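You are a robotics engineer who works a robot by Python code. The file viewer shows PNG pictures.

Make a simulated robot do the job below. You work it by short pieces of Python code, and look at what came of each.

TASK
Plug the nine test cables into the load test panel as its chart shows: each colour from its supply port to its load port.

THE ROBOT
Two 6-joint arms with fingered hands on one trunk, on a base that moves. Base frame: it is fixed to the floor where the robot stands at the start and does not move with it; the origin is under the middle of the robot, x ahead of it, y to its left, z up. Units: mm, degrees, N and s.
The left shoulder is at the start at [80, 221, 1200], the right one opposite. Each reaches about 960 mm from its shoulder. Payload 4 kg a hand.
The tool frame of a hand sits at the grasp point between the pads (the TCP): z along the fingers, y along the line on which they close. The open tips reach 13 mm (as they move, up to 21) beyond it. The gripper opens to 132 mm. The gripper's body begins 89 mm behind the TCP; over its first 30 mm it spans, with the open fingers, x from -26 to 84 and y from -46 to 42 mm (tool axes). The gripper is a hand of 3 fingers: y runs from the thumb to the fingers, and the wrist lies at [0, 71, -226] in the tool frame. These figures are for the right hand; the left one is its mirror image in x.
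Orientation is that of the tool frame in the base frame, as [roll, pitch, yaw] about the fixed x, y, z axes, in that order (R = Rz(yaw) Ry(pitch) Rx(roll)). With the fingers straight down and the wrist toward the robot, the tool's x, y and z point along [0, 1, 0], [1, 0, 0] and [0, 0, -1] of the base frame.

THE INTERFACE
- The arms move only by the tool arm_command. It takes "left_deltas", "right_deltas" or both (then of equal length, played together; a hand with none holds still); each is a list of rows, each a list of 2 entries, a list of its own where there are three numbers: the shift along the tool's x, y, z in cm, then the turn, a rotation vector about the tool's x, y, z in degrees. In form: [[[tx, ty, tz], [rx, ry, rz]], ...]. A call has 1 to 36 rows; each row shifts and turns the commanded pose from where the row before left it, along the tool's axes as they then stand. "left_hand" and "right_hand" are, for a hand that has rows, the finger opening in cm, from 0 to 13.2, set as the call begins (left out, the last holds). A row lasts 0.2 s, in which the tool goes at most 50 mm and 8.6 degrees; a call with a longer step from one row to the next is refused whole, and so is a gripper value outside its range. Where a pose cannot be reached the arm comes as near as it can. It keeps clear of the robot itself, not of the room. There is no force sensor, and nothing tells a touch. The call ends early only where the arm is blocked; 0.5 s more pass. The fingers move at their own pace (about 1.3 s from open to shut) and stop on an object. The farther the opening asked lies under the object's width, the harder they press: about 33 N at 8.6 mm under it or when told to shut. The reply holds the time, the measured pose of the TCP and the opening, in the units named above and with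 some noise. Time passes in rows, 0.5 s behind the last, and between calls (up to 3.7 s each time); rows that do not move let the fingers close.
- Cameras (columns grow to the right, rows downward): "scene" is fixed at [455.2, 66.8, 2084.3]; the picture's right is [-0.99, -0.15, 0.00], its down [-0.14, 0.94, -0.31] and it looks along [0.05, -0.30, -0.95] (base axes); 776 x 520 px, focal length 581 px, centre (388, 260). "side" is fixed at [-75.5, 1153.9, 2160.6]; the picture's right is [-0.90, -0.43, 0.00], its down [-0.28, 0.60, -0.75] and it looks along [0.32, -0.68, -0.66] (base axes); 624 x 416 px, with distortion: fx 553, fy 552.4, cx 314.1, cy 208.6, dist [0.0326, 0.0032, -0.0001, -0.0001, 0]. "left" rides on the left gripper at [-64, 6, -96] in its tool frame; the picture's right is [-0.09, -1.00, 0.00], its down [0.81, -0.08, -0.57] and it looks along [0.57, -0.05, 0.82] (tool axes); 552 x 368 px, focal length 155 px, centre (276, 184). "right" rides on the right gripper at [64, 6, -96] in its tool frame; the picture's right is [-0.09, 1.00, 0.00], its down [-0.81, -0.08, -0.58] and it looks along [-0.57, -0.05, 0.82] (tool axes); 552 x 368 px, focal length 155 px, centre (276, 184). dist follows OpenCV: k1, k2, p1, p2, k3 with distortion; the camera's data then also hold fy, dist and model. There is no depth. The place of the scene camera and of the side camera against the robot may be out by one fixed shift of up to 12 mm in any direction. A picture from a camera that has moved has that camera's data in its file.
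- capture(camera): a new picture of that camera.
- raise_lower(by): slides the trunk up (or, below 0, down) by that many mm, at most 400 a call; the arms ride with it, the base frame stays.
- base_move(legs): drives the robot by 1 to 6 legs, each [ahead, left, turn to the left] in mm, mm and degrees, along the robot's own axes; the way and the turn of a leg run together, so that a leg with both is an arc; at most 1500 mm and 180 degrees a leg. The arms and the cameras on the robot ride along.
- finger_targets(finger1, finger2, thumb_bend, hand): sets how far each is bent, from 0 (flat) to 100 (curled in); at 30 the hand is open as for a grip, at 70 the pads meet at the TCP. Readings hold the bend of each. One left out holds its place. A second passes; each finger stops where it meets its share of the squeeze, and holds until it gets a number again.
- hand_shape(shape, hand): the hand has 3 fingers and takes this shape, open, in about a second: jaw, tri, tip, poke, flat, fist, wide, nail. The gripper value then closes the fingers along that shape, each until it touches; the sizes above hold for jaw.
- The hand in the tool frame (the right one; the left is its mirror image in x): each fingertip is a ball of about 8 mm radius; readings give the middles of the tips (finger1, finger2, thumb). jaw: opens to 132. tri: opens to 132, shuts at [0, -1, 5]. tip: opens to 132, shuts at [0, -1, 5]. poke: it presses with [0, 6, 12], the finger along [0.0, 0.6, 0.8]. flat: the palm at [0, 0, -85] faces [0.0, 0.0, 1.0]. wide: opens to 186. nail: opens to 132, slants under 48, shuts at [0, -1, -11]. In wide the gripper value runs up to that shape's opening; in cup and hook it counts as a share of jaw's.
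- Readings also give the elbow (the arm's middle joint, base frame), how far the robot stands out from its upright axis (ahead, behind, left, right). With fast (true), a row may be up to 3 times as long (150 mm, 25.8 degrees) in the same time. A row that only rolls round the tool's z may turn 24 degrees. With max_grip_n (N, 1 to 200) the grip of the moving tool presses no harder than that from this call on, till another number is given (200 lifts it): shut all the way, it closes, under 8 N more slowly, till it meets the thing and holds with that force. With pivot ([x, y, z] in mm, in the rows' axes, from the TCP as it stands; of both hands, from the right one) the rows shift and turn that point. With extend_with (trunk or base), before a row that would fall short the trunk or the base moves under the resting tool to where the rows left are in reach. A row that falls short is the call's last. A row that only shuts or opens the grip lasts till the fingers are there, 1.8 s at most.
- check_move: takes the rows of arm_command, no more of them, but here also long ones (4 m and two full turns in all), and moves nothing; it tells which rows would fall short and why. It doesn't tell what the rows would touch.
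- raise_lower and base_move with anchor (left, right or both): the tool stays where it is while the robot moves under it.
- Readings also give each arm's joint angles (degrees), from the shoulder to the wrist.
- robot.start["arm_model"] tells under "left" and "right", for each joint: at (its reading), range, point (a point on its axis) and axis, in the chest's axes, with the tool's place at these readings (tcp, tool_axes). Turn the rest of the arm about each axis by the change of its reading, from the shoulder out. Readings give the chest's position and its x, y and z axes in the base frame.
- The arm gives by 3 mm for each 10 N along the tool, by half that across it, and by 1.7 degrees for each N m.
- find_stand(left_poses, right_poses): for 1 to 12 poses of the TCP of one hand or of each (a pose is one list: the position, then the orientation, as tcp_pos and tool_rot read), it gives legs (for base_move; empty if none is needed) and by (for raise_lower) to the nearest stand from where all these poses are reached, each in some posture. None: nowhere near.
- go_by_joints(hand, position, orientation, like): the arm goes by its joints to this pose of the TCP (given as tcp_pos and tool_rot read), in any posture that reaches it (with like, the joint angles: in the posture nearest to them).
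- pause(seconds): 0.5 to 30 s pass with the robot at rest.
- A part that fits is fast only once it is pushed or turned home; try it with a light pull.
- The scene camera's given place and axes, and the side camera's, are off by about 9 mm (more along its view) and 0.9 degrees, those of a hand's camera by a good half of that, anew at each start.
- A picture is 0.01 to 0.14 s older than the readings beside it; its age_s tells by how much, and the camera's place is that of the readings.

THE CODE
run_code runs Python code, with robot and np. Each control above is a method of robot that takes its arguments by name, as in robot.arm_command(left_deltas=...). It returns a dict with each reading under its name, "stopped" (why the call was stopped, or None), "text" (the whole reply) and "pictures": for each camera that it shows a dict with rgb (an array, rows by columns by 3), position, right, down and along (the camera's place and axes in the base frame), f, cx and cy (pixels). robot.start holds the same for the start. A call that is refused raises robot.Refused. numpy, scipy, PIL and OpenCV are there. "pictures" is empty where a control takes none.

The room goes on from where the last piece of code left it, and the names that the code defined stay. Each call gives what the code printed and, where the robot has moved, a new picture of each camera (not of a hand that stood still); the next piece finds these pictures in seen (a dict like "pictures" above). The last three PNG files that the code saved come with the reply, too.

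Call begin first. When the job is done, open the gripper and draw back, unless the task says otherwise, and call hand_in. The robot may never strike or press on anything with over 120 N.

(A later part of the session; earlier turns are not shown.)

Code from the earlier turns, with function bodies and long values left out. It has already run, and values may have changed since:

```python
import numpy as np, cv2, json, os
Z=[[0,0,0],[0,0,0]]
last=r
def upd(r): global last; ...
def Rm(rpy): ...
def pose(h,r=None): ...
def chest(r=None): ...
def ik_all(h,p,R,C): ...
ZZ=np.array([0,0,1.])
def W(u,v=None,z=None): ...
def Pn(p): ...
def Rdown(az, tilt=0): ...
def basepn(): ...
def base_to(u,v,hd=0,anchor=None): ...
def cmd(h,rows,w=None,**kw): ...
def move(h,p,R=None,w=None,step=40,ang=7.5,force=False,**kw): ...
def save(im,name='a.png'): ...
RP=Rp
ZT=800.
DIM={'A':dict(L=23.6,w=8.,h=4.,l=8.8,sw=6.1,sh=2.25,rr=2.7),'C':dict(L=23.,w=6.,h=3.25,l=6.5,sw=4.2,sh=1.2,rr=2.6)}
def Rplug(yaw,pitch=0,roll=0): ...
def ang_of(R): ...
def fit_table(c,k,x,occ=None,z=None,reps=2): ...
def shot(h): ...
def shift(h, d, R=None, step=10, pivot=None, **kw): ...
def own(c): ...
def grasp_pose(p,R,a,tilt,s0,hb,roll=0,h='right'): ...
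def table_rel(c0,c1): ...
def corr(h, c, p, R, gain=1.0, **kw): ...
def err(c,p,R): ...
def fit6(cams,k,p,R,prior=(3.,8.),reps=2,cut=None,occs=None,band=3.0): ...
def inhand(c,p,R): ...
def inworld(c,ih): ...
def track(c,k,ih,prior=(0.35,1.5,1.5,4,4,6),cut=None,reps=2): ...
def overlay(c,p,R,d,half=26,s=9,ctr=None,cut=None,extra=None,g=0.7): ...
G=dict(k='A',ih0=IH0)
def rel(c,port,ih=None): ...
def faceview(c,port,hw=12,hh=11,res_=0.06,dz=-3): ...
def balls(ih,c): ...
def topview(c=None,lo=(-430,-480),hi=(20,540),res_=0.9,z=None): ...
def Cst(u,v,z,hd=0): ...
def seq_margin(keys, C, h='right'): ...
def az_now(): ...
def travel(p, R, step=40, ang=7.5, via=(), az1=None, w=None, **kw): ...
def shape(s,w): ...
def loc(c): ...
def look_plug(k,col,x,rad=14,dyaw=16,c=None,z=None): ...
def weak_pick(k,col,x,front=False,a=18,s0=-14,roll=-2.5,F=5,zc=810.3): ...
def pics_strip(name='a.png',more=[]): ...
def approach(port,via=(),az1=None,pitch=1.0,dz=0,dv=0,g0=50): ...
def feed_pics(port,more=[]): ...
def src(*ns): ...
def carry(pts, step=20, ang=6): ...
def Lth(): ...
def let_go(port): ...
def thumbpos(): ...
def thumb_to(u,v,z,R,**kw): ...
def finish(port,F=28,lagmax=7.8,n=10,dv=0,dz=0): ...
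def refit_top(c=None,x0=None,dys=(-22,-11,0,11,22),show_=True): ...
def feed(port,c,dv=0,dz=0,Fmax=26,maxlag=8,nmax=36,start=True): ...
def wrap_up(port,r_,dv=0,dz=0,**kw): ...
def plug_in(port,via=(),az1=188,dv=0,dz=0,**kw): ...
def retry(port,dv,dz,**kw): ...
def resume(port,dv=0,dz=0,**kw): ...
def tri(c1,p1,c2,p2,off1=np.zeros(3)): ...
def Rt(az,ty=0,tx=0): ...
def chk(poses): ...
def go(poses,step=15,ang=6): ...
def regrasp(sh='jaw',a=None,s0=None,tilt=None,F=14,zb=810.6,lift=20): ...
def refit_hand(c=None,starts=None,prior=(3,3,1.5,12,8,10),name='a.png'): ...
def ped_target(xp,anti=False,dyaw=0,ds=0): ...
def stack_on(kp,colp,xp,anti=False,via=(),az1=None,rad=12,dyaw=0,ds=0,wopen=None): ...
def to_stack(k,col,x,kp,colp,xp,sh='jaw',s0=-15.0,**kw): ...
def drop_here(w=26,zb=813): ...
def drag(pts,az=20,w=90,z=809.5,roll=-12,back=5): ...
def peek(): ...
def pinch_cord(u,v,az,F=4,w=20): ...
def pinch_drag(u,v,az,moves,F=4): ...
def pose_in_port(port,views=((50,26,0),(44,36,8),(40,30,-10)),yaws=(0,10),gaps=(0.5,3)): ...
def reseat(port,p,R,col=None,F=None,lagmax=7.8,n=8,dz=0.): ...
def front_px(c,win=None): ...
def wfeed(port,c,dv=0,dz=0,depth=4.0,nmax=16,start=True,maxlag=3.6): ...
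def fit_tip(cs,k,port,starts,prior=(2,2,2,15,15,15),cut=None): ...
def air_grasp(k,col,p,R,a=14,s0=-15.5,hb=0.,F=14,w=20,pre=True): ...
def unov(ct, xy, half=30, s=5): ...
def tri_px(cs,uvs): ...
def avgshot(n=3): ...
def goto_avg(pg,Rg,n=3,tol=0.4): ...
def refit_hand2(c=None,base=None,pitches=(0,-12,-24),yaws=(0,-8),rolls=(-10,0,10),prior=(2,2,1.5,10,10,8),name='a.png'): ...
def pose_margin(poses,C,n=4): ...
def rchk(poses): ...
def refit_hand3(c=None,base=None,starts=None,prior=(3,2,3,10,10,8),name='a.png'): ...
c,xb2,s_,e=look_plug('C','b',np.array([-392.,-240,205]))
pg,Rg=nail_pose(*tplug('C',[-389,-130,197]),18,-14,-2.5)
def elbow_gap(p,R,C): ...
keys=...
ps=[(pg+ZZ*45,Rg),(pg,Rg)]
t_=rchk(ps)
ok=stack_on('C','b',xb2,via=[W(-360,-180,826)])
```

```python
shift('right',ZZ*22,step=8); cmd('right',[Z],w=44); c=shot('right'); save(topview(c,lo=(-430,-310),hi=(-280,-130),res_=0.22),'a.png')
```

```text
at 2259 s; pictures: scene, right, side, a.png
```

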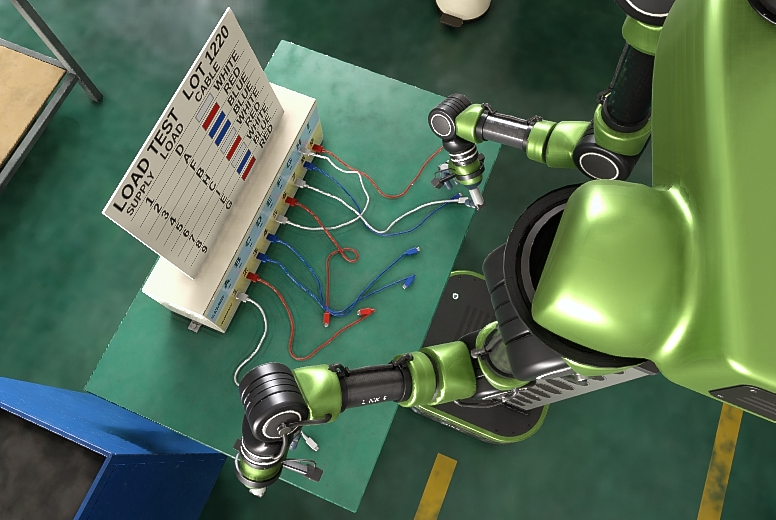

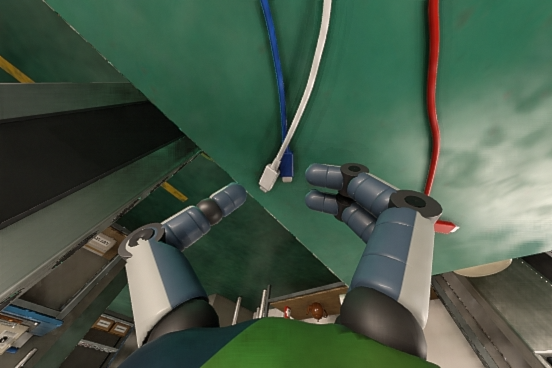

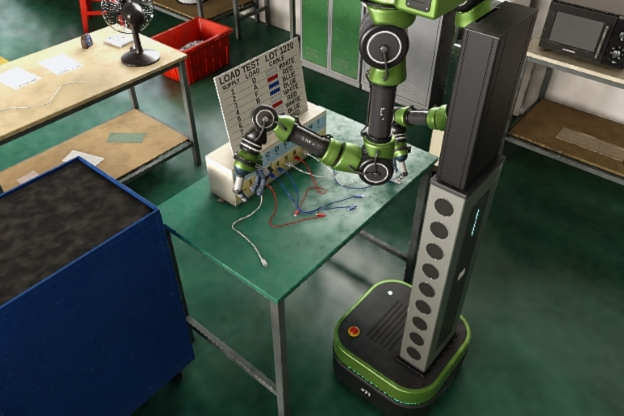

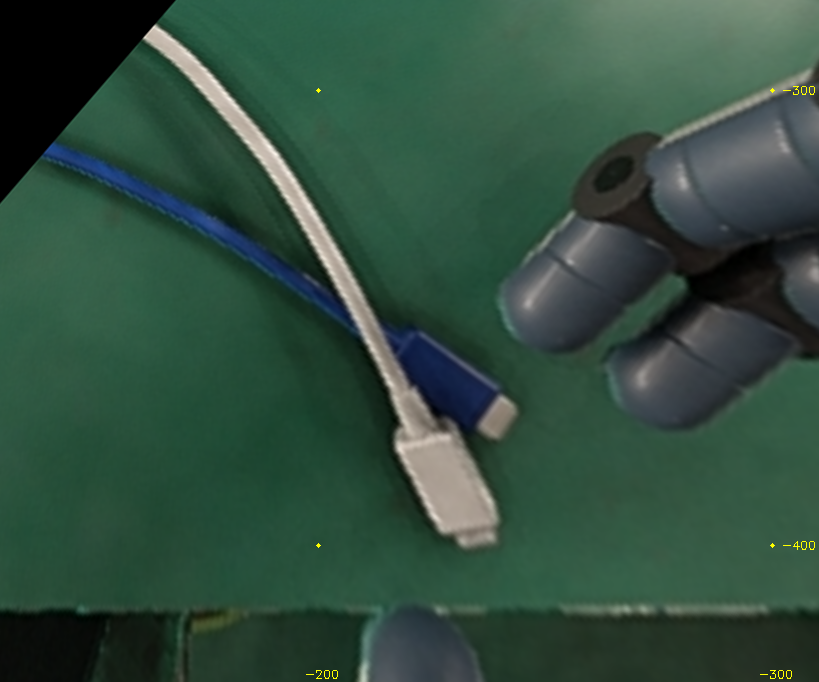

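```python
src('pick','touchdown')
shape('jaw',50); cs=[]
for u,v,z,az,ty in ((-385,-228,828,40,0),(-400,-235,830,40,15),(-395,-245,828,10,8),(-392,-215,828,72,8)):
    ps=[(W(u,v,z),Rt(az,ty))]
    if 'short' in rchk(ps) or chk(ps)['joint']<1: print('skip',u,v); continue
    go(ps,step=25); cs.append(shot('right'))
cs=[cs[0]]+[table_rel(cs[0],q) for q in cs[1:]]; print([np.round(q['dx'],1) for q in cs[1:]])
best=[]
for pt_ in(-10,-25):
  for rl in(0,20):
    R=Rplug(205,pt_,rl); p=W(-395,-233,804); p,R,x,e=fit6(cs,'C',p,R,prior=(4,20),occs=[own(q) for q in cs],reps=4); best.append((e,p,R)); print(round(e,2),Pn(p),ang_of(R))
e,pb,Rb=min(best,key=lambda t:t[0]); save(np.hstack([overlay(q,pb,Rb,DIM['C'],half=24,s=6) for q in cs]),'a.png')
xb2,e=fit_table(cs[0],'C',xb2); print(xb2,e)
```

```text
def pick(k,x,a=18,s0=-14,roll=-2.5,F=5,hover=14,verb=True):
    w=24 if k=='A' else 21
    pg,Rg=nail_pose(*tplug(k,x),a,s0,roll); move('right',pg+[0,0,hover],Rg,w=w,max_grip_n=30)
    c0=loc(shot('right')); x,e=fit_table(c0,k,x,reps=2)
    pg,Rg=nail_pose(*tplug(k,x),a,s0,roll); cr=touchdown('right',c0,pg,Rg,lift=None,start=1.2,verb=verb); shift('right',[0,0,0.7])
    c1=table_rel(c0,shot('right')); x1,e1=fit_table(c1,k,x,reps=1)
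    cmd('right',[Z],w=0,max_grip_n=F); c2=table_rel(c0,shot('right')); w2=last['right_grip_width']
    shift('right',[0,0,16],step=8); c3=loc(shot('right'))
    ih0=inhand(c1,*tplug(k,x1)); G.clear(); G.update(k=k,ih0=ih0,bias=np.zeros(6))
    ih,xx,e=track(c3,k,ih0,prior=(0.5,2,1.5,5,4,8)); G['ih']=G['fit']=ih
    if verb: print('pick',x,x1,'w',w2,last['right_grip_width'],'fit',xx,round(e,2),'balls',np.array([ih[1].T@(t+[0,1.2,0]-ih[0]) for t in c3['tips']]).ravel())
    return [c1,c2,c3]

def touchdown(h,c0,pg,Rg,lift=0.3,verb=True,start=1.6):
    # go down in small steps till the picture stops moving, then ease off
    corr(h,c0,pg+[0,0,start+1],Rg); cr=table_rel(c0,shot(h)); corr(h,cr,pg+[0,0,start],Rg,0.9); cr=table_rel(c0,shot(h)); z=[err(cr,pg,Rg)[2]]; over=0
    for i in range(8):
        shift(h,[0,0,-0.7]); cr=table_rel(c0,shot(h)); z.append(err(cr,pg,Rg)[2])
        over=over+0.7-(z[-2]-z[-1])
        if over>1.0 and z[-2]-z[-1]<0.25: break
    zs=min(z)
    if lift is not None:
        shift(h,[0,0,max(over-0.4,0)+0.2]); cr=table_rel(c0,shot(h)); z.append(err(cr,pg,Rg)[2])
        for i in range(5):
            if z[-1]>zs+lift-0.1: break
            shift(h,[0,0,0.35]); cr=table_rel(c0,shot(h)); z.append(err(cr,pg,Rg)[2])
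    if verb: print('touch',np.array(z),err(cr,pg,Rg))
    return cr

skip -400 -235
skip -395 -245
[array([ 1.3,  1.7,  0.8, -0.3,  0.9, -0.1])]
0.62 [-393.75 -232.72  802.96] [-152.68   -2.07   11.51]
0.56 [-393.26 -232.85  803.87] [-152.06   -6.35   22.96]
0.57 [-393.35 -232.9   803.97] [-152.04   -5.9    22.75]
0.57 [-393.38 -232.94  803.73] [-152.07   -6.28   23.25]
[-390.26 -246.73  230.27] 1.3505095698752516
at 2265 s; pictures: scene, right, side, a.png
```

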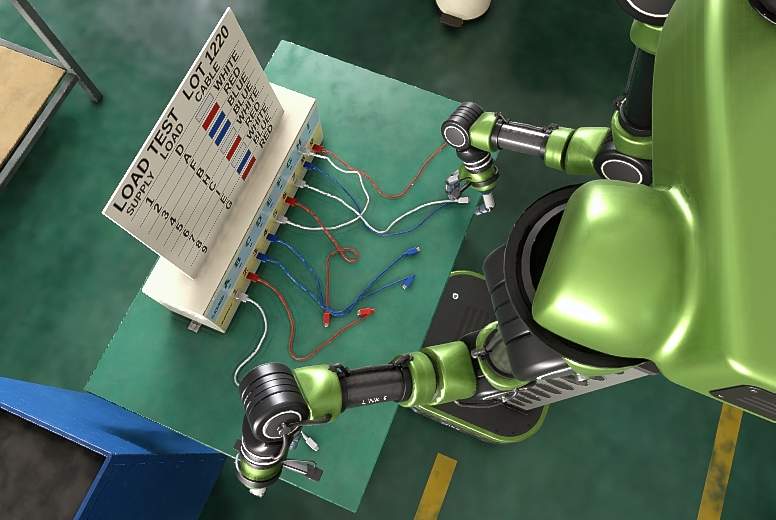

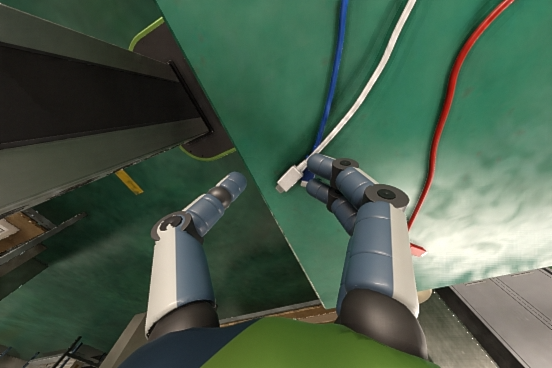

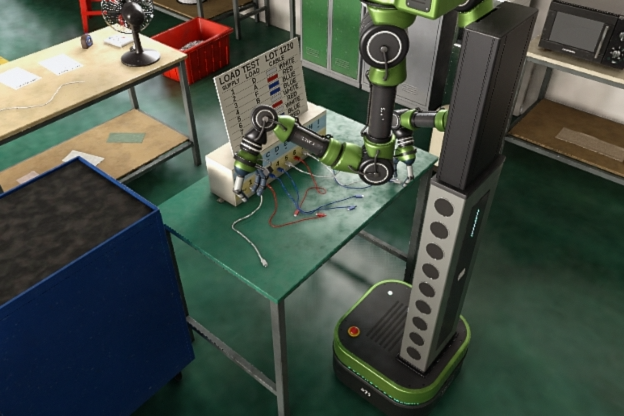

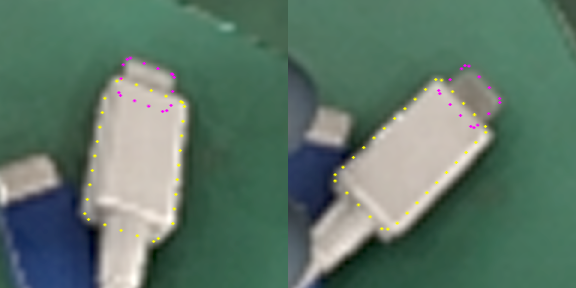

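```python
go([(W(-330,-200,835),Rdown(45))],step=25); c=shot('right')
save(np.hstack([topview(q,lo=(-420,-330),hi=(-200,-100),res_=0.4,z=808) for q in (c,cs[1])]),'a.png')
```

```text
at 2267 s; pictures: scene, right, side, a.png
```

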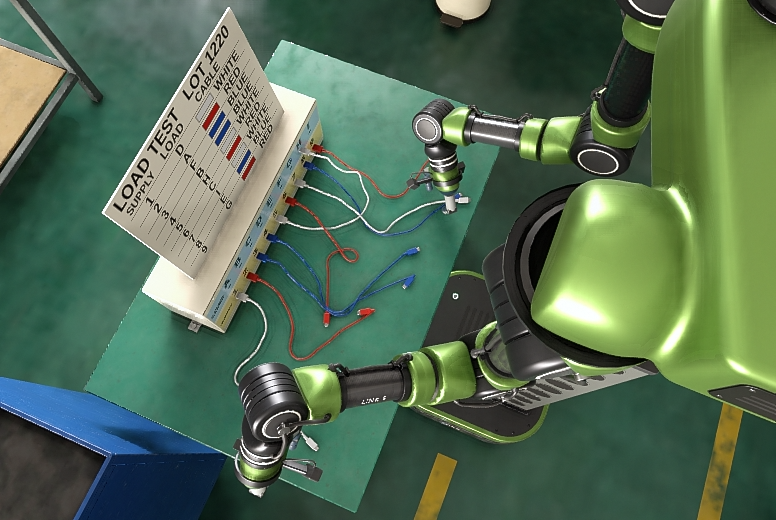

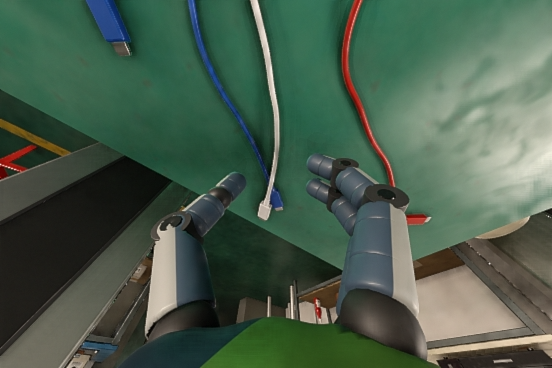

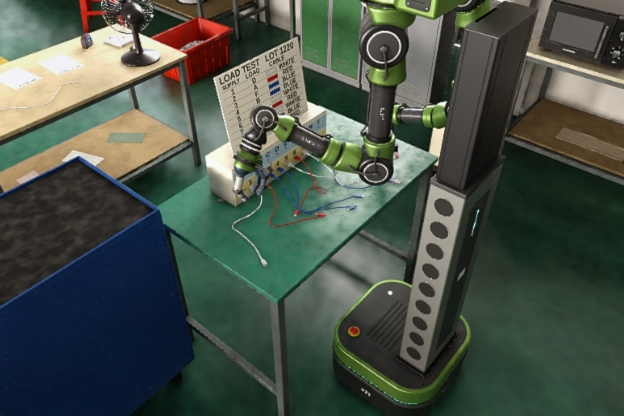

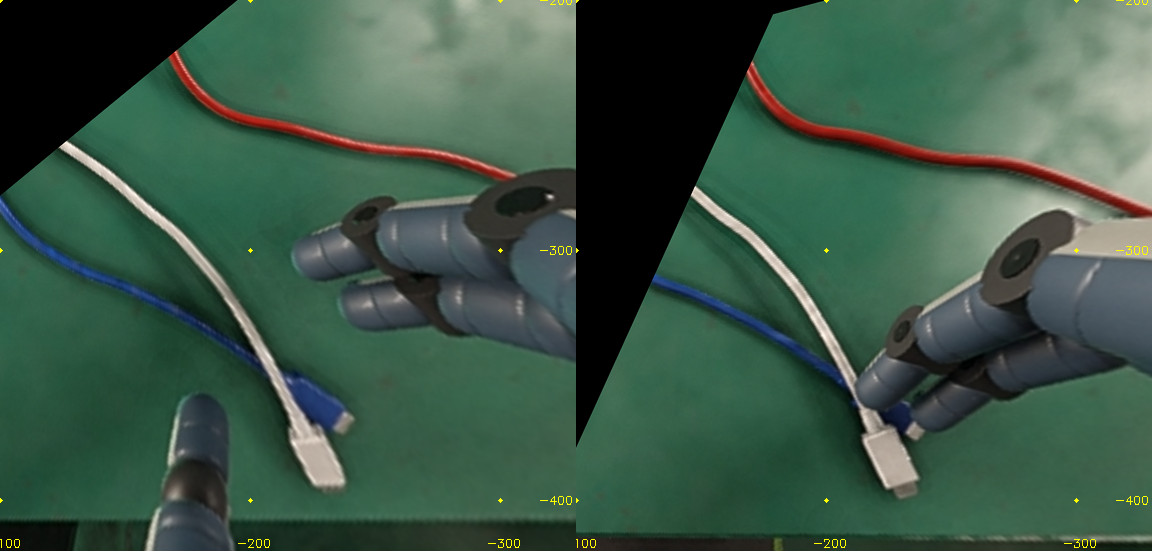

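```python
def pinch_lift(u,v,az,moves,F=4,w=16,dz=0,hold=0):
    # moves: (du,dv,dz,daz), relative
    R=Rdown(az); shape('nail',w); travel(W(u,v,828),R,az1=az); move('right',W(u,v,803+dz),R,step=8); shift('right',ZZ*-4.8,step=3)
    cmd('right',[Z],w=0,max_grip_n=F); print('pinch w',last['right_grip_width']); shift('right',ZZ*2)
    for m in moves:
        if len(m)>3: az+=m[3]
        shift('right',RP@np.array(m[:3],float),R=Rdown(az) if len(m)>3 else None,step=7)
    if hold: upd(robot.pause(seconds=hold))
    cmd('right',[Z],w=20,max_grip_n=30); shift('right',ZZ*32,step=10)
pinch_lift(-293,-169,45,[(0,0,28),(-6,-55,0),(0,0,-28)],dz=2.5)
c=shot('right'); save(topview(c,lo=(-430,-360),hi=(-200,-100),res_=0.4),'a.png')
```

```text
pinch w 0.3
at 2284 s; pictures: scene, right, side, a.png
```

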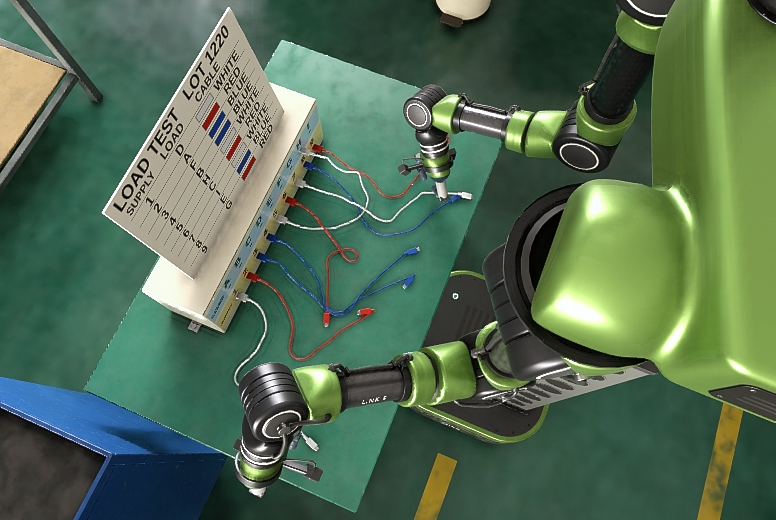

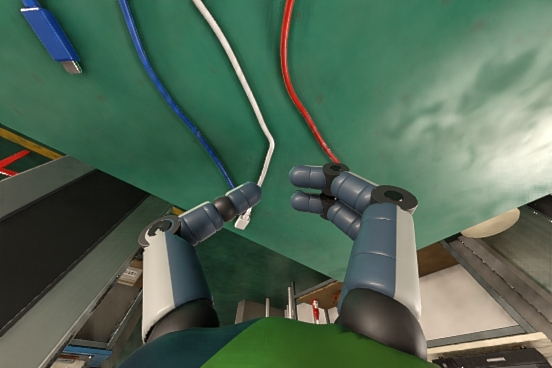

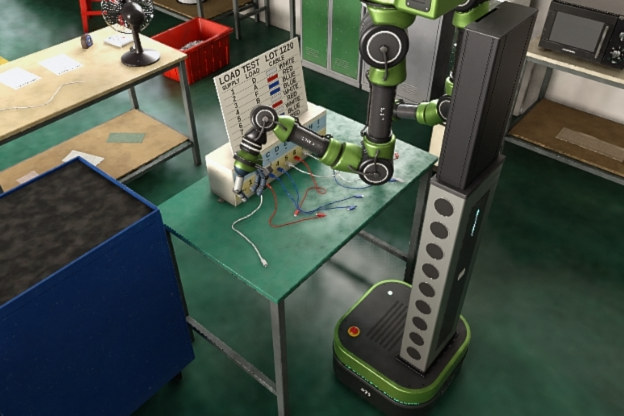

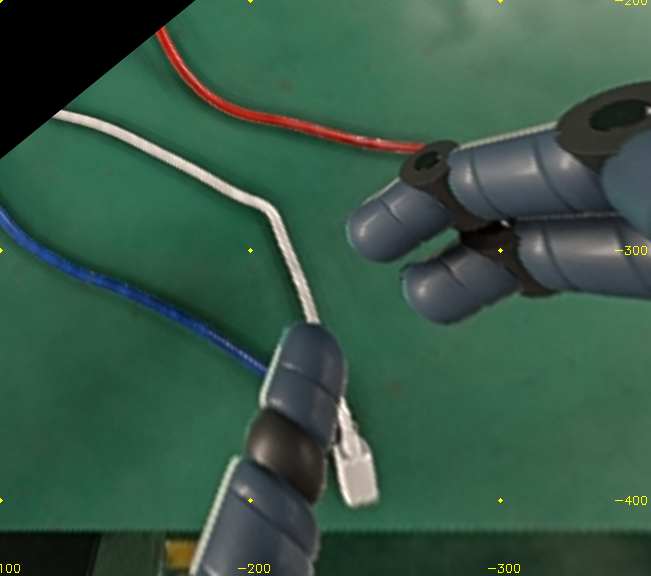

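```python
shape('jaw',50); go([(W(-385,-240,830),Rdown(30))],step=25); c=shot('right'); go([(W(-385,-235,830),Rdown(65))],step=25); c2=shot('right')
save(np.hstack([topview(q,lo=(-425,-290),hi=(-310,-180),res_=0.2) for q in (c,c2)]),'a.png')
```

```text
at 2290 s; pictures: scene, right, side, a.png
```

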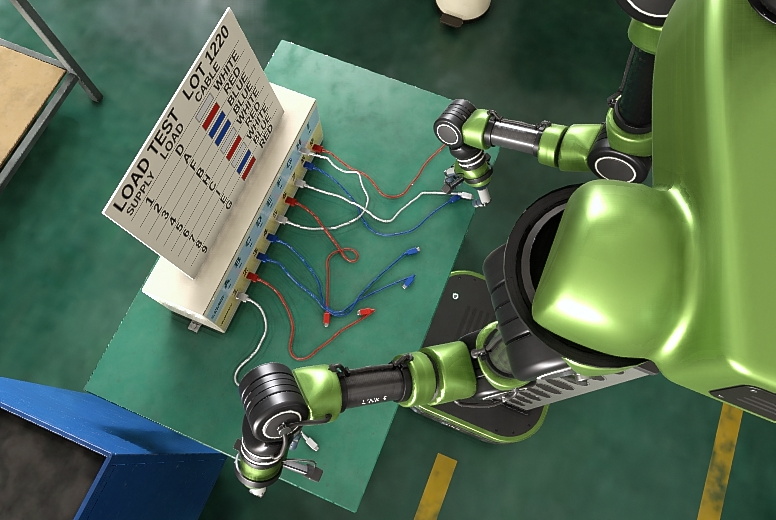

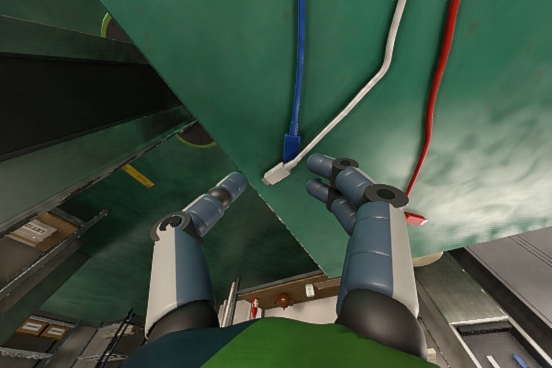

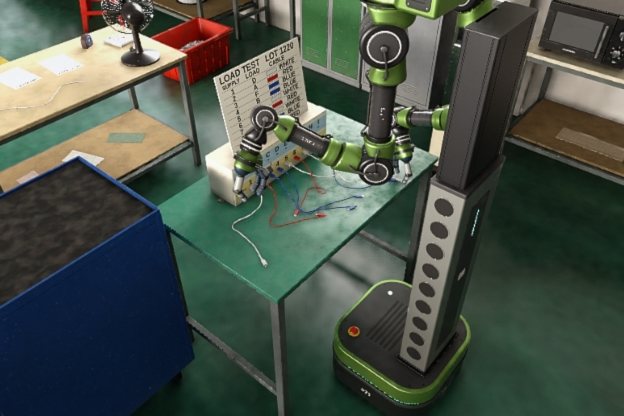

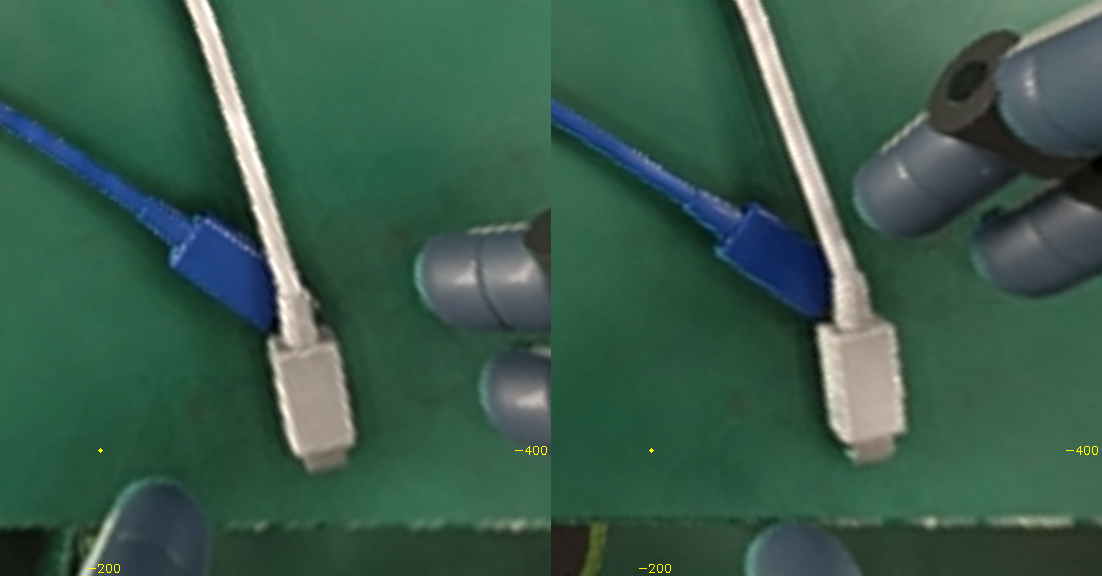

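```python
go([(W(-385,-245,826),Rdown(24))],step=25); c3=shot('right'); cs=[c,c2,c3]
best=[]
for pt_ in(-5,-18):
  for rl in(-10,10):
    R=Rplug(188,pt_,rl); p=W(-397,-244,803.5); p,R,x,e=fit6(cs,'C',p,R,prior=(4,4,1,20,20,20),occs=[own(q) for q in cs],reps=4); best.append((e,p,R)); print(round(e,2),Pn(p),ang_of(R),Pn(p+R@[-23,0,0]))
e,pb,Rb=min(best,key=lambda t:t[0]); save(np.hstack([overlay(q,pb,Rb,DIM['C'],half=24,s=6) for q in cs]),'a.png')
```

```text
0.61 [-397.24 -243.89  802.97] [-166.58  -11.91    0.23] [-375.35 -238.66  807.72]
0.61 [-397.07 -243.81  803.38] [-166.71  -11.11    2.16] [-375.1  -238.62  807.82]
0.6 [-396.   -243.42  805.36] [-166.86  -14.18   -2.23] [-374.29 -238.35  810.99]
0.61 [-396.36 -243.56  804.75] [-166.87  -13.97   -0.31] [-374.62 -238.5   810.3 ]
at 2292 s; pictures: scene, right, side, a.png
```

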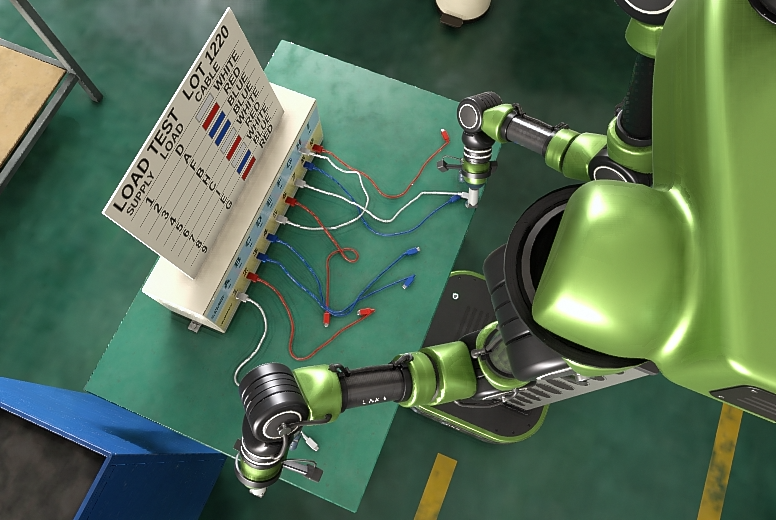

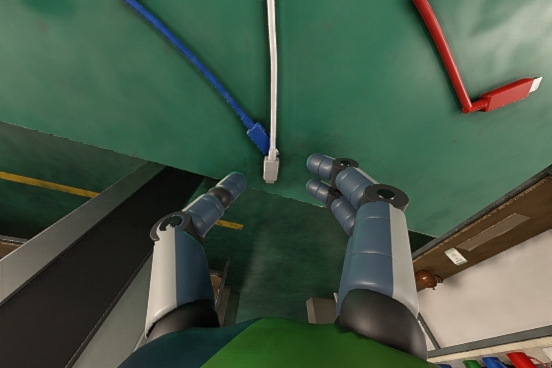

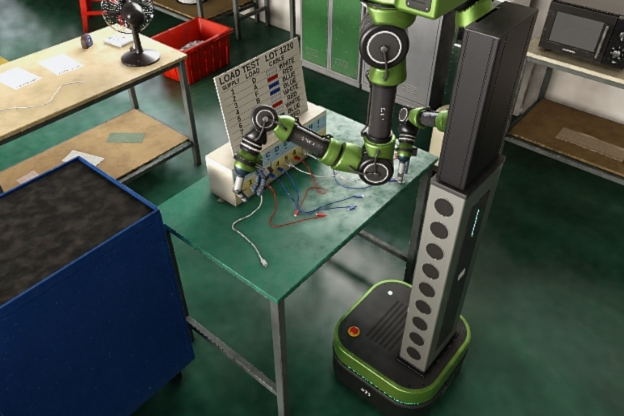

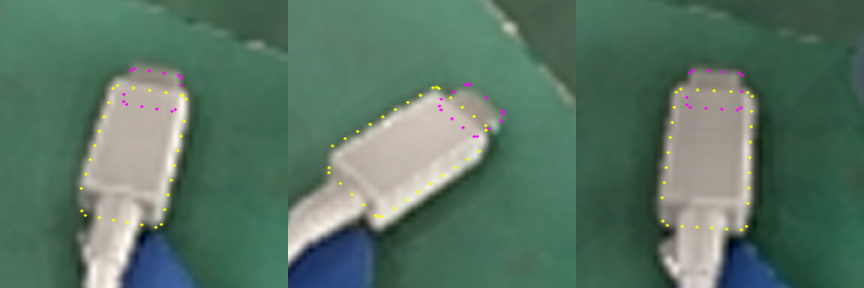

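```python
def jaw_pick(k,col,pb,Rb,a=14,s0=-16.5,tilt=3,F=5,zb=810.3,w=18.5,roll=2.5,lift=16):
    def gp(pb,Rb):
        pg,Rg=grasp_pose(pb,Rb,a,tilt,s0,0,roll); dz=zb-min((pg+Rg@t)[2] for t in[(12,15,5.2),(-12,15,5.2),(0,-15,4)]); pg[2]+=max(dz,0); return pg,Rg
    pg,Rg=gp(pb,Rb); shape('jaw',w+6); move('right',pg+[0,0,14],Rg); c0=loc(shot('right'))
    p1,R1,x,e=fit6([c0],k,pb,Rb,prior=(3,3,0.2,2,2,4),occs=[own(c0)],reps=2); pg,Rg=gp(p1,R1); print('seen',x,round(e,2))
    corr('right',c0,pg+[0,0,2.2],Rg,w=w); c1=table_rel(c0,shot('right'))
    corr('right',c1,pg+[0,0,-1.8],Rg); c1=table_rel(c0,shot('right')); z2=err(c1,pg,Rg)[2]; shift('right',[0,0,float(np.clip(z2+1.8-0.9,0,4))])
    c1=table_rel(c0,shot('right')); p1,R1,x,e=fit6([c1],k,p1,R1,prior=(1,1,0.2,2,2,3),occs=[own(c1)],reps=2); ih0=inhand(c1,p1,R1); print('z',round(z2,1),err(c1,pg,Rg)[:3],'balls',balls(ih0,c1).ravel())
    cmd('right',[Z,Z],w=0,max_grip_n=F); w2=last['right_grip_width']; c2=shot('right'); shift('right',[0,0,lift],step=8); c3=shot('right')
    G.clear(); G.update(k=k,col=col,ih0=ih0,front=False); ih,xx,e=track(c3,k,ih0,prior=(0.7,2,1.5,5,4,8)); G['ih']=G['fit']=ih; G['pics']=[c1,c2,c3]
    print('w',w2,last['right_grip_width'],'fit',xx,round(e,2),'balls',balls(ih,c3).ravel())
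pb,Rb=W(-397.1,-243.8,803.3),Rplug(193.3,-11.5,1)
print(rchk([grasp_pose(pb+ZZ*5,Rb,14,10,-16.5,0,0)])[:100])
jaw_pick('C','w',pb,Rb,tilt=10,s0=-16); pics_strip()
```

```text
every row is in reach
right fingertips at the last pose, as now bent (base frame): [[367.0, -571.0, 
seen [ 0.37  0.4   0.01 -0.37  0.14  0.61] 0.55
z 0.1 [-0.15  0.19  0.57] balls [-37.37  12.4    0.72 -15.15  18.49   4.96 -18.82 -18.87   4.53]
w 6.1 5.3 fit [ 0.14  2.29  0.42 -1.46 -0.84  5.72] 0.8 balls [-36.37   6.54   0.8  -12.24  10.43   3.95 -21.03 -15.74   3.79]
at 2298 s; pictures: scene, right, side, a.png
```

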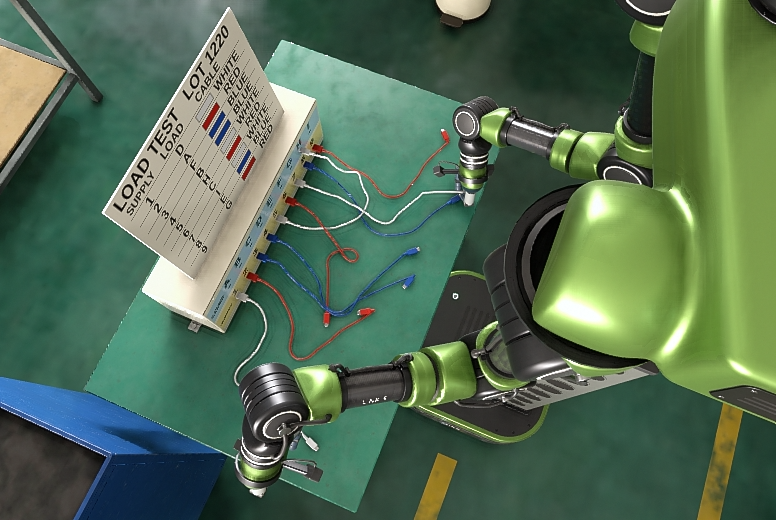

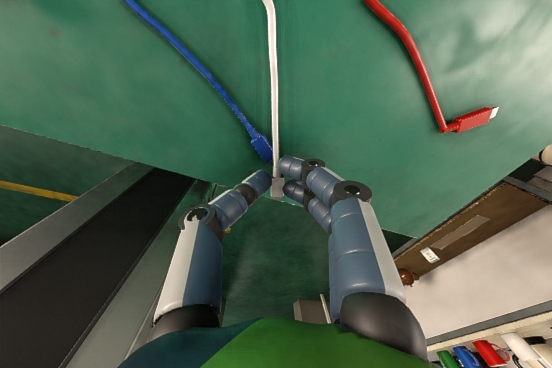

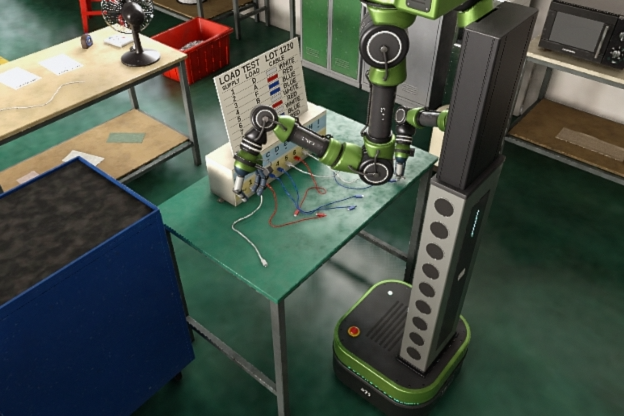

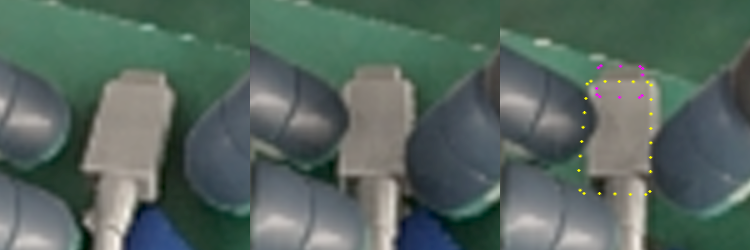

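```python
def press_up(kp,colp,xp,anti=False,via=(),az1=None,rad=12,Fp=2.5,F=14,tilt=3,ds=0,lift=20,look=(18,32)):
    k=G['k']; zc=ZT+2*DIM[kp]['h']+DIM[k]['h']
    def tgt(xp):
        x=ped_target(xp,anti,0,ds); p,R=W(x[0],x[1],zc),Rplug(x[2]); ih=G['ih']
        a=np.degrees(np.arctan2(-(ih[1].T@[1,0,0])[1],-(ih[1].T@[1,0,0])[0]))
        Rg=grasp_pose(p,R,a,tilt,-15,0,2.5)[1]; pg=p+R@[-14,0,0]-Rg@(ih[0]+ih[1]@[-14,0,0]); pg[2]+=810.4-min((pg+Rg@t)[2] for t in[(12,10,5.2),(-12,12,5.2),(0,-12,4)]); return pg,Rg,p,R
    pg,Rg,p,R=tgt(xp); travel(pg+[0,0,20]+R@[*look,0],Rg,via=via,az1=az1,step=15,ang=6)
    c0,xp,sc,e=look_plug(kp,colp,xp,rad=rad,dyaw=16); G['xp']=xp; print('pedestal',xp,round(sc,2),round(e,2))
    if sc<0.6: raise RuntimeError('pedestal not found')
    G['ih'],xx,e2=track(c0,k,G['ih'],prior=(0.5,1,1,3,3,4),reps=1); pg,Rg,p,R=tgt(xp)
    corr('right',c0,pg+[0,0,15],Rg); c1=table_rel(c0,shot('right')); corr('right',c1,pg+[0,0,8],Rg); c1=table_rel(c0,shot('right')); ca=c1
    cmd('right',[Z],max_grip_n=Fp); corr('right',c1,pg+[0,0,4],Rg); c1=table_rel(c0,shot('right')); e_=err(c1,pg,Rg); shift('right',-RP@np.r_[0.5*e_[:2],e_[2]+0.8],step=1.5)
    c1=table_rel(c0,shot('right')); e_=err(c1,pg,Rg)
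    x=ped_target(xp,anti,0,ds); xs,e=fit_table(c1,k,x,z=zc,occ=own(c1)); p1,R1,x6,e6=fit6([c1],k,W(xs[0],xs[1],zc),Rplug(xs[2]),prior=(1,1,0.3,5,4,4),occs=[own(c1)]); ih0=inhand(c1,p1,R1)
    print('pressed',e_[:3],'w',last['right_grip_width'],'on top',xs,round(e,2),x6[3:],'balls',balls(ih0,c1).ravel())
    cmd('right',[Z,Z],max_grip_n=F); shift('right',[0,0,lift],step=8); c3=shot('right'); G['ih0']=ih0
    ih,xx,e=track(c3,k,ih0,prior=(0.5,2,1.5,5,4,8)); G['ih']=G['fit']=ih; G['pics']=[ca,c1,c3]
    print('firm w',last['right_grip_width'],'fit',xx,round(e,2),'balls',balls(ih,c3).ravel())
press_up('C','b',np.array([-374.,-234,232]),look=(5,32)); pics_strip()
```

```text
pedestal [-367.96 -231.25  235.27] 1.27 0.79
pressed [0.29 1.14 1.11] w 4.3 on top [-368.08 -230.01  235.23] 0.59 [0. 0. 0.] balls [-36.15   7.1    2.36 -11.95  10.98   1.64 -20.58 -13.91   1.7 ]
firm w 5.6 fit [ 0.03 -0.25 -0.47 -3.71  1.83  3.56] 0.61 balls [-35.28   7.85   1.16 -10.74  12.07   4.25 -21.97 -12.57   3.58]
at 2307 s; pictures: scene, right, side, a.png
```

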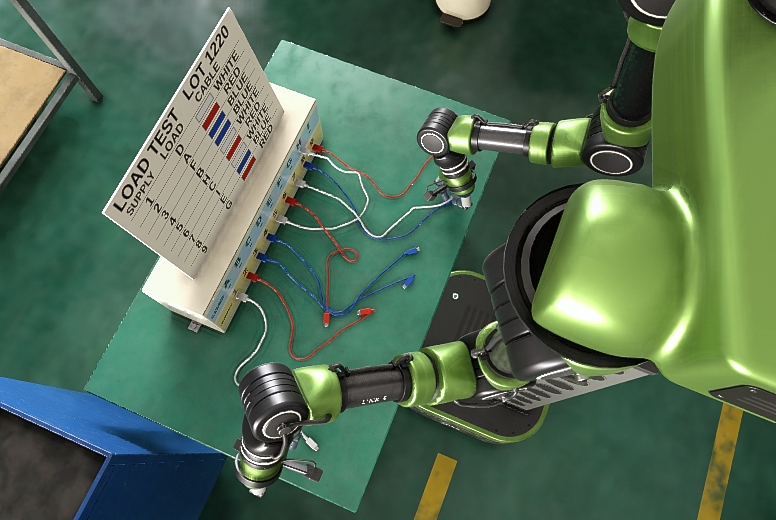

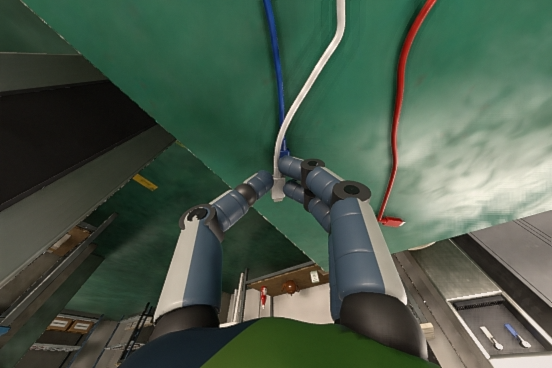

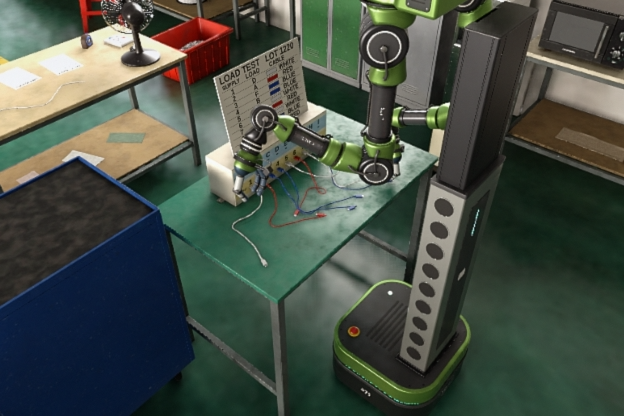

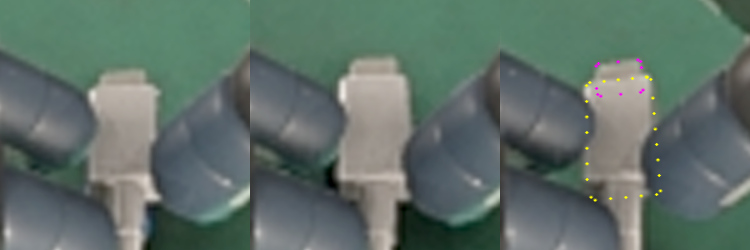

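```python
print(az_now(),Pn(pose('right')[0]))
carry([(-345,-255,834,100),(-305,-280,840,135),(-240,-285,875,165),(-170,-255,915,183)])
c=shot('right'); ih,xx,e=track(c,'C',G['ih'],prior=(0.5,2,1.5,5,4,8)); print(xx,e,last['right_grip_width'])
G['ih']=ih; G['ih0']=ih
save(np.hstack([overlay(c,*inworld(c,G['ih']),d,half=30,s=6) for d in(None,DIM['C'])]),'a.png')
```

```text
61.809263654959494 [-358.96 -210.9   834.3 ]
[ 0.09 -0.08  0.23 -4.82  1.43  0.39] 0.7297628072431677 5.6
at 2312 s; pictures: scene, right, side, a.png
```

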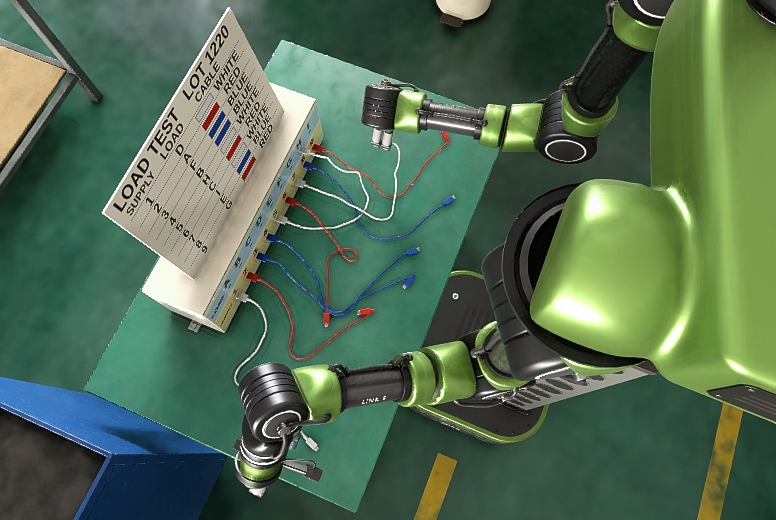

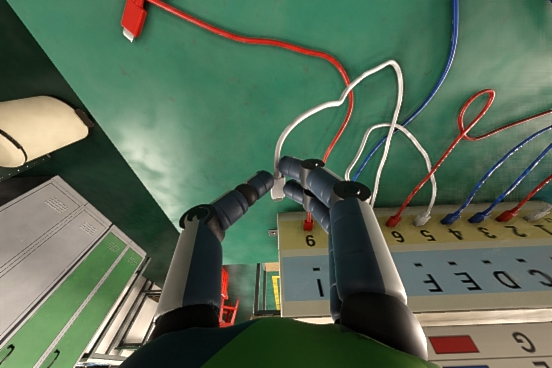

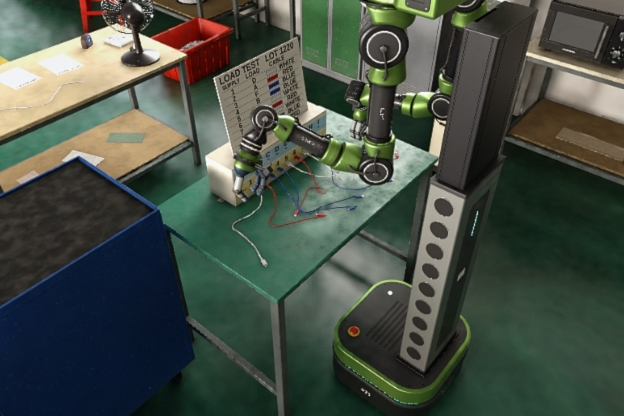

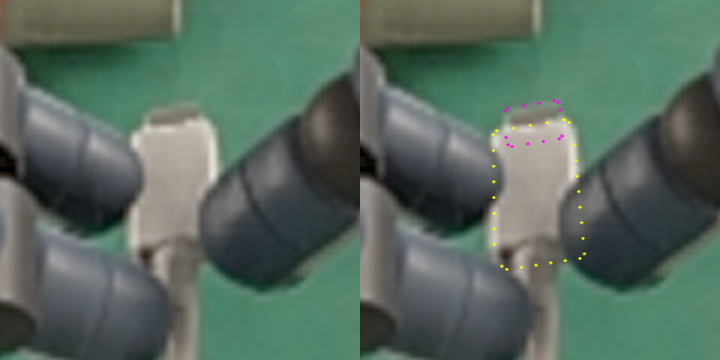

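```python
c=approach('I',via=[W(-110,-215,925)],az1=183)
print(rel(c,'I')); save(np.hstack([overlay(c,*inworld(c,G['ih']),d,half=36,s=7) for d in(None,DIM['C'])]),'a.png')
```

```text
in hand [-0.03 -0.1  -0.15 -0.6  -0.03 -0.64] 0.86 w 5.6
  in hand [-0.01  0.28 -0.36 -1.48 -0.34 -2.28] 0.75 w 5.6
  front extents at home [-13.49  -5.87  -5.7  -15.08  -8.9 ] f0 -0.47
[-15.58   0.64  -0.47  -1.19   0.95  -0.06]
at 2316 s; pictures: scene, right, side, a.png
```

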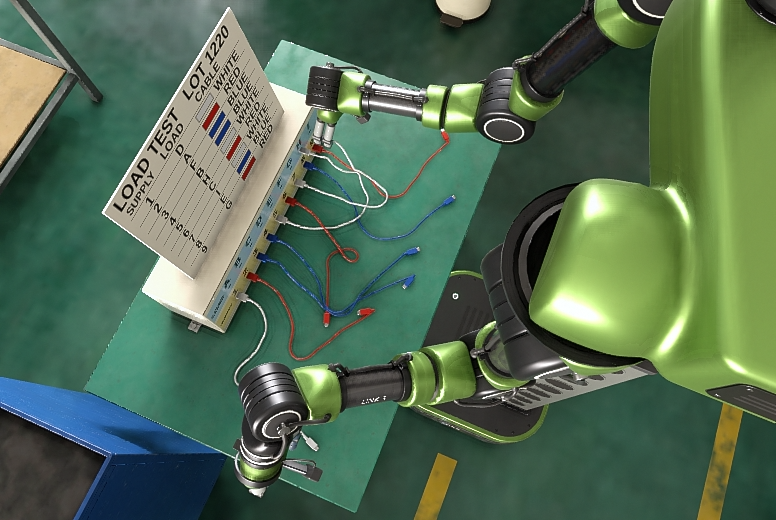

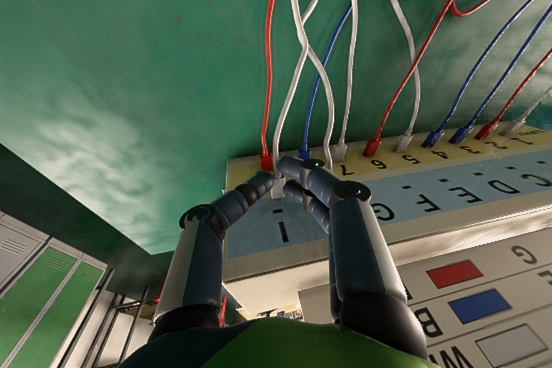

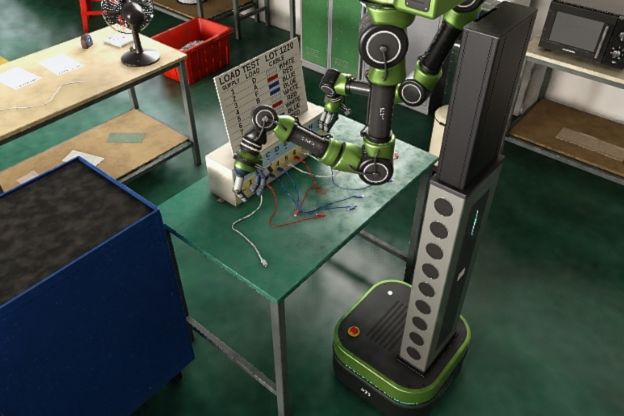

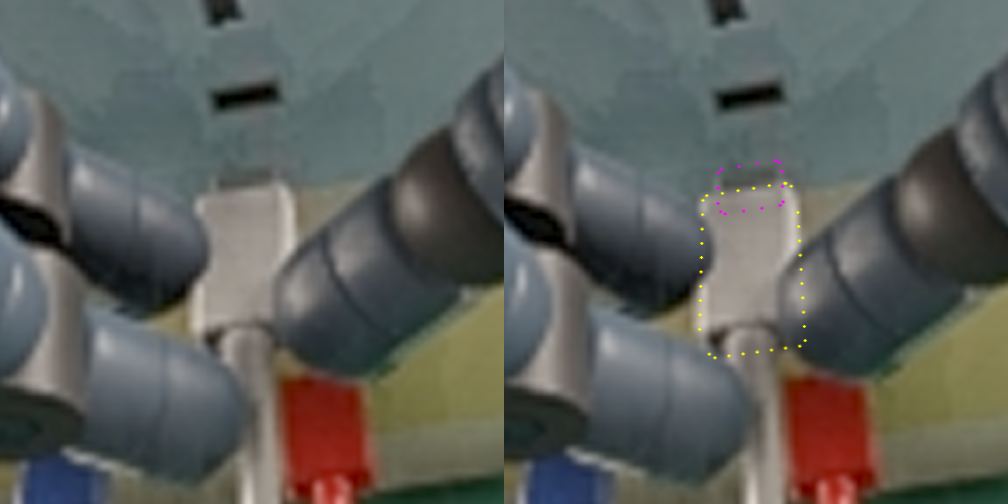

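```python
r_=feed('I',c,dv=0.2); feed_pics('I')
```

```text
servo [-2.31  0.6   0.06 -0.12  0.91 -0.1 ]
[-2.1 -0.1 0.3 g8.4 f-0.1 L0.7] [-1.2 -0.1 -0.2 g8.0 f0.2 L0.9] [-0.6 0.3 -0.7 g7.7 f0.4 L1.3] [0.2 0.1 -0.1 g6.4 f0.2 L1.5] [0.9 0.3 -0.6 g6.0 f0.4 L1.8] [1.1 0.1 -0.0 g5.5 f0.1 L2.5] [1.6 0.1 -0.0 g5.1 f-0.1 L3.1] R[1.9 0.1 0.0 g4.9 f-0.2 L3.2] R[2.5 -0.0 0.5 g3.6 f-0.0 L3.0] [2.7 -0.1 0.1 g2.9 f0.9 L4.8] r[3.0 0.0 -0.1 g2.6 f1.0 L6.5] r[3.2 0.1 -0.1 g2.7 f0.9 L7.3] r[3.4 0.1 -0.1 g2.7 f0.6 L8.1] r[3.4 -0.0 -0.1 g2.7 f0.5 L8.1] r[3.5 -0.0 0.0 g2.7 f0.3 L8.0] r[3.6 -0.1 0.1 g2.5 f0.3 L7.9] r[4.2 0.2 -0.1 g2.7 f-0.2 L7.3] r[4.4 -0.0 -0.1 g2.8 f-0.2 L7.1] r[4.9 0.1 -0.1 g2.5 f-0.8 L7.6] r[8.6 0.5 -0.3 g-0.7 f-0.9 L3.9] r[9.2 0.2 -0.0 g2.3 f-4.9 L4.3]
  I slip 29 w 4.2
at 2340 s; pictures: scene, right, side, a.png
```

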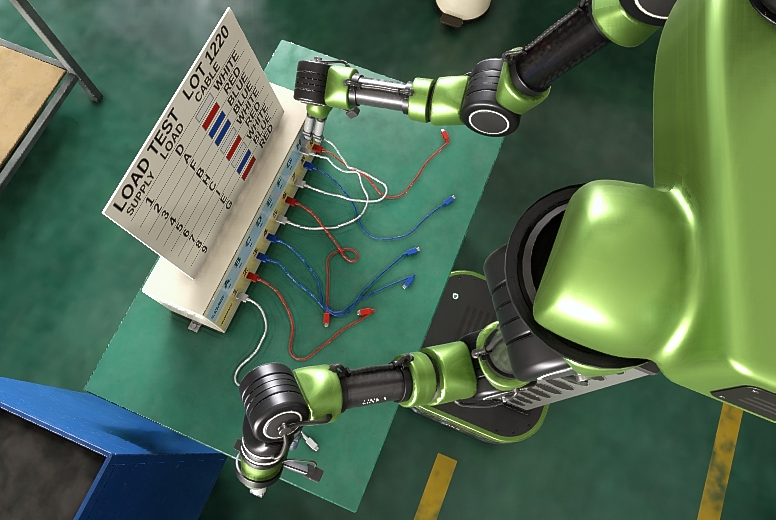

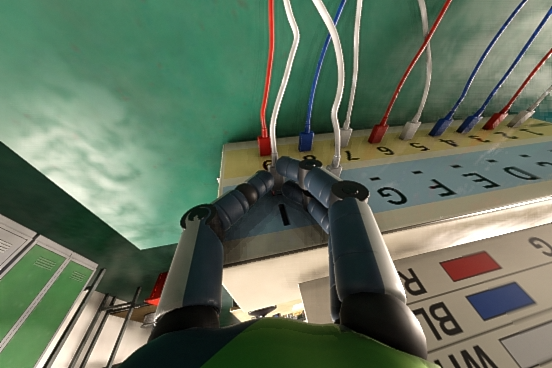

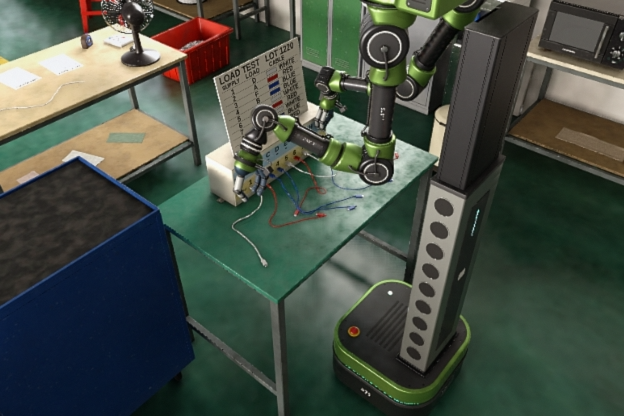

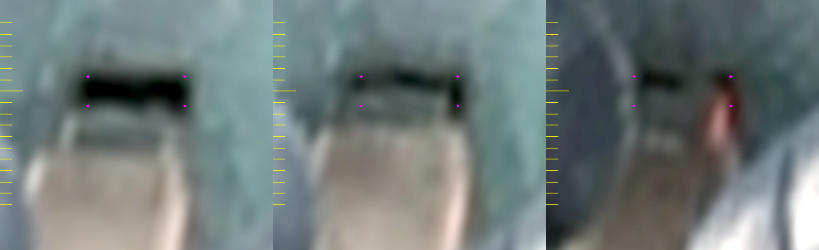

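```python
fp=G['fp']; idx=[4,6,8,10,14,20,26,27,28,29]; ims=[cv2.resize(faceview(fp[i],'I',hw=14,hh=17,dz=-9),(238,290)) for i in idx]
save(np.vstack([np.hstack(ims[:5]),np.hstack(ims[5:])]),'a.png')
c=G['c']; save(np.hstack([overlay(q,*inworld(q,G['ih']),None,half=30,s=7,g=0.5) for q in(fp[10],c)]),'b.png'); print(last['right_fingertips'])
```

```text
[[11.6, 7.9, 4.7], [-12.4, 12.7, 5.4], [-0.1, -9.5, 3.6]]
at 2340 s; pictures: a.png, b.png
```

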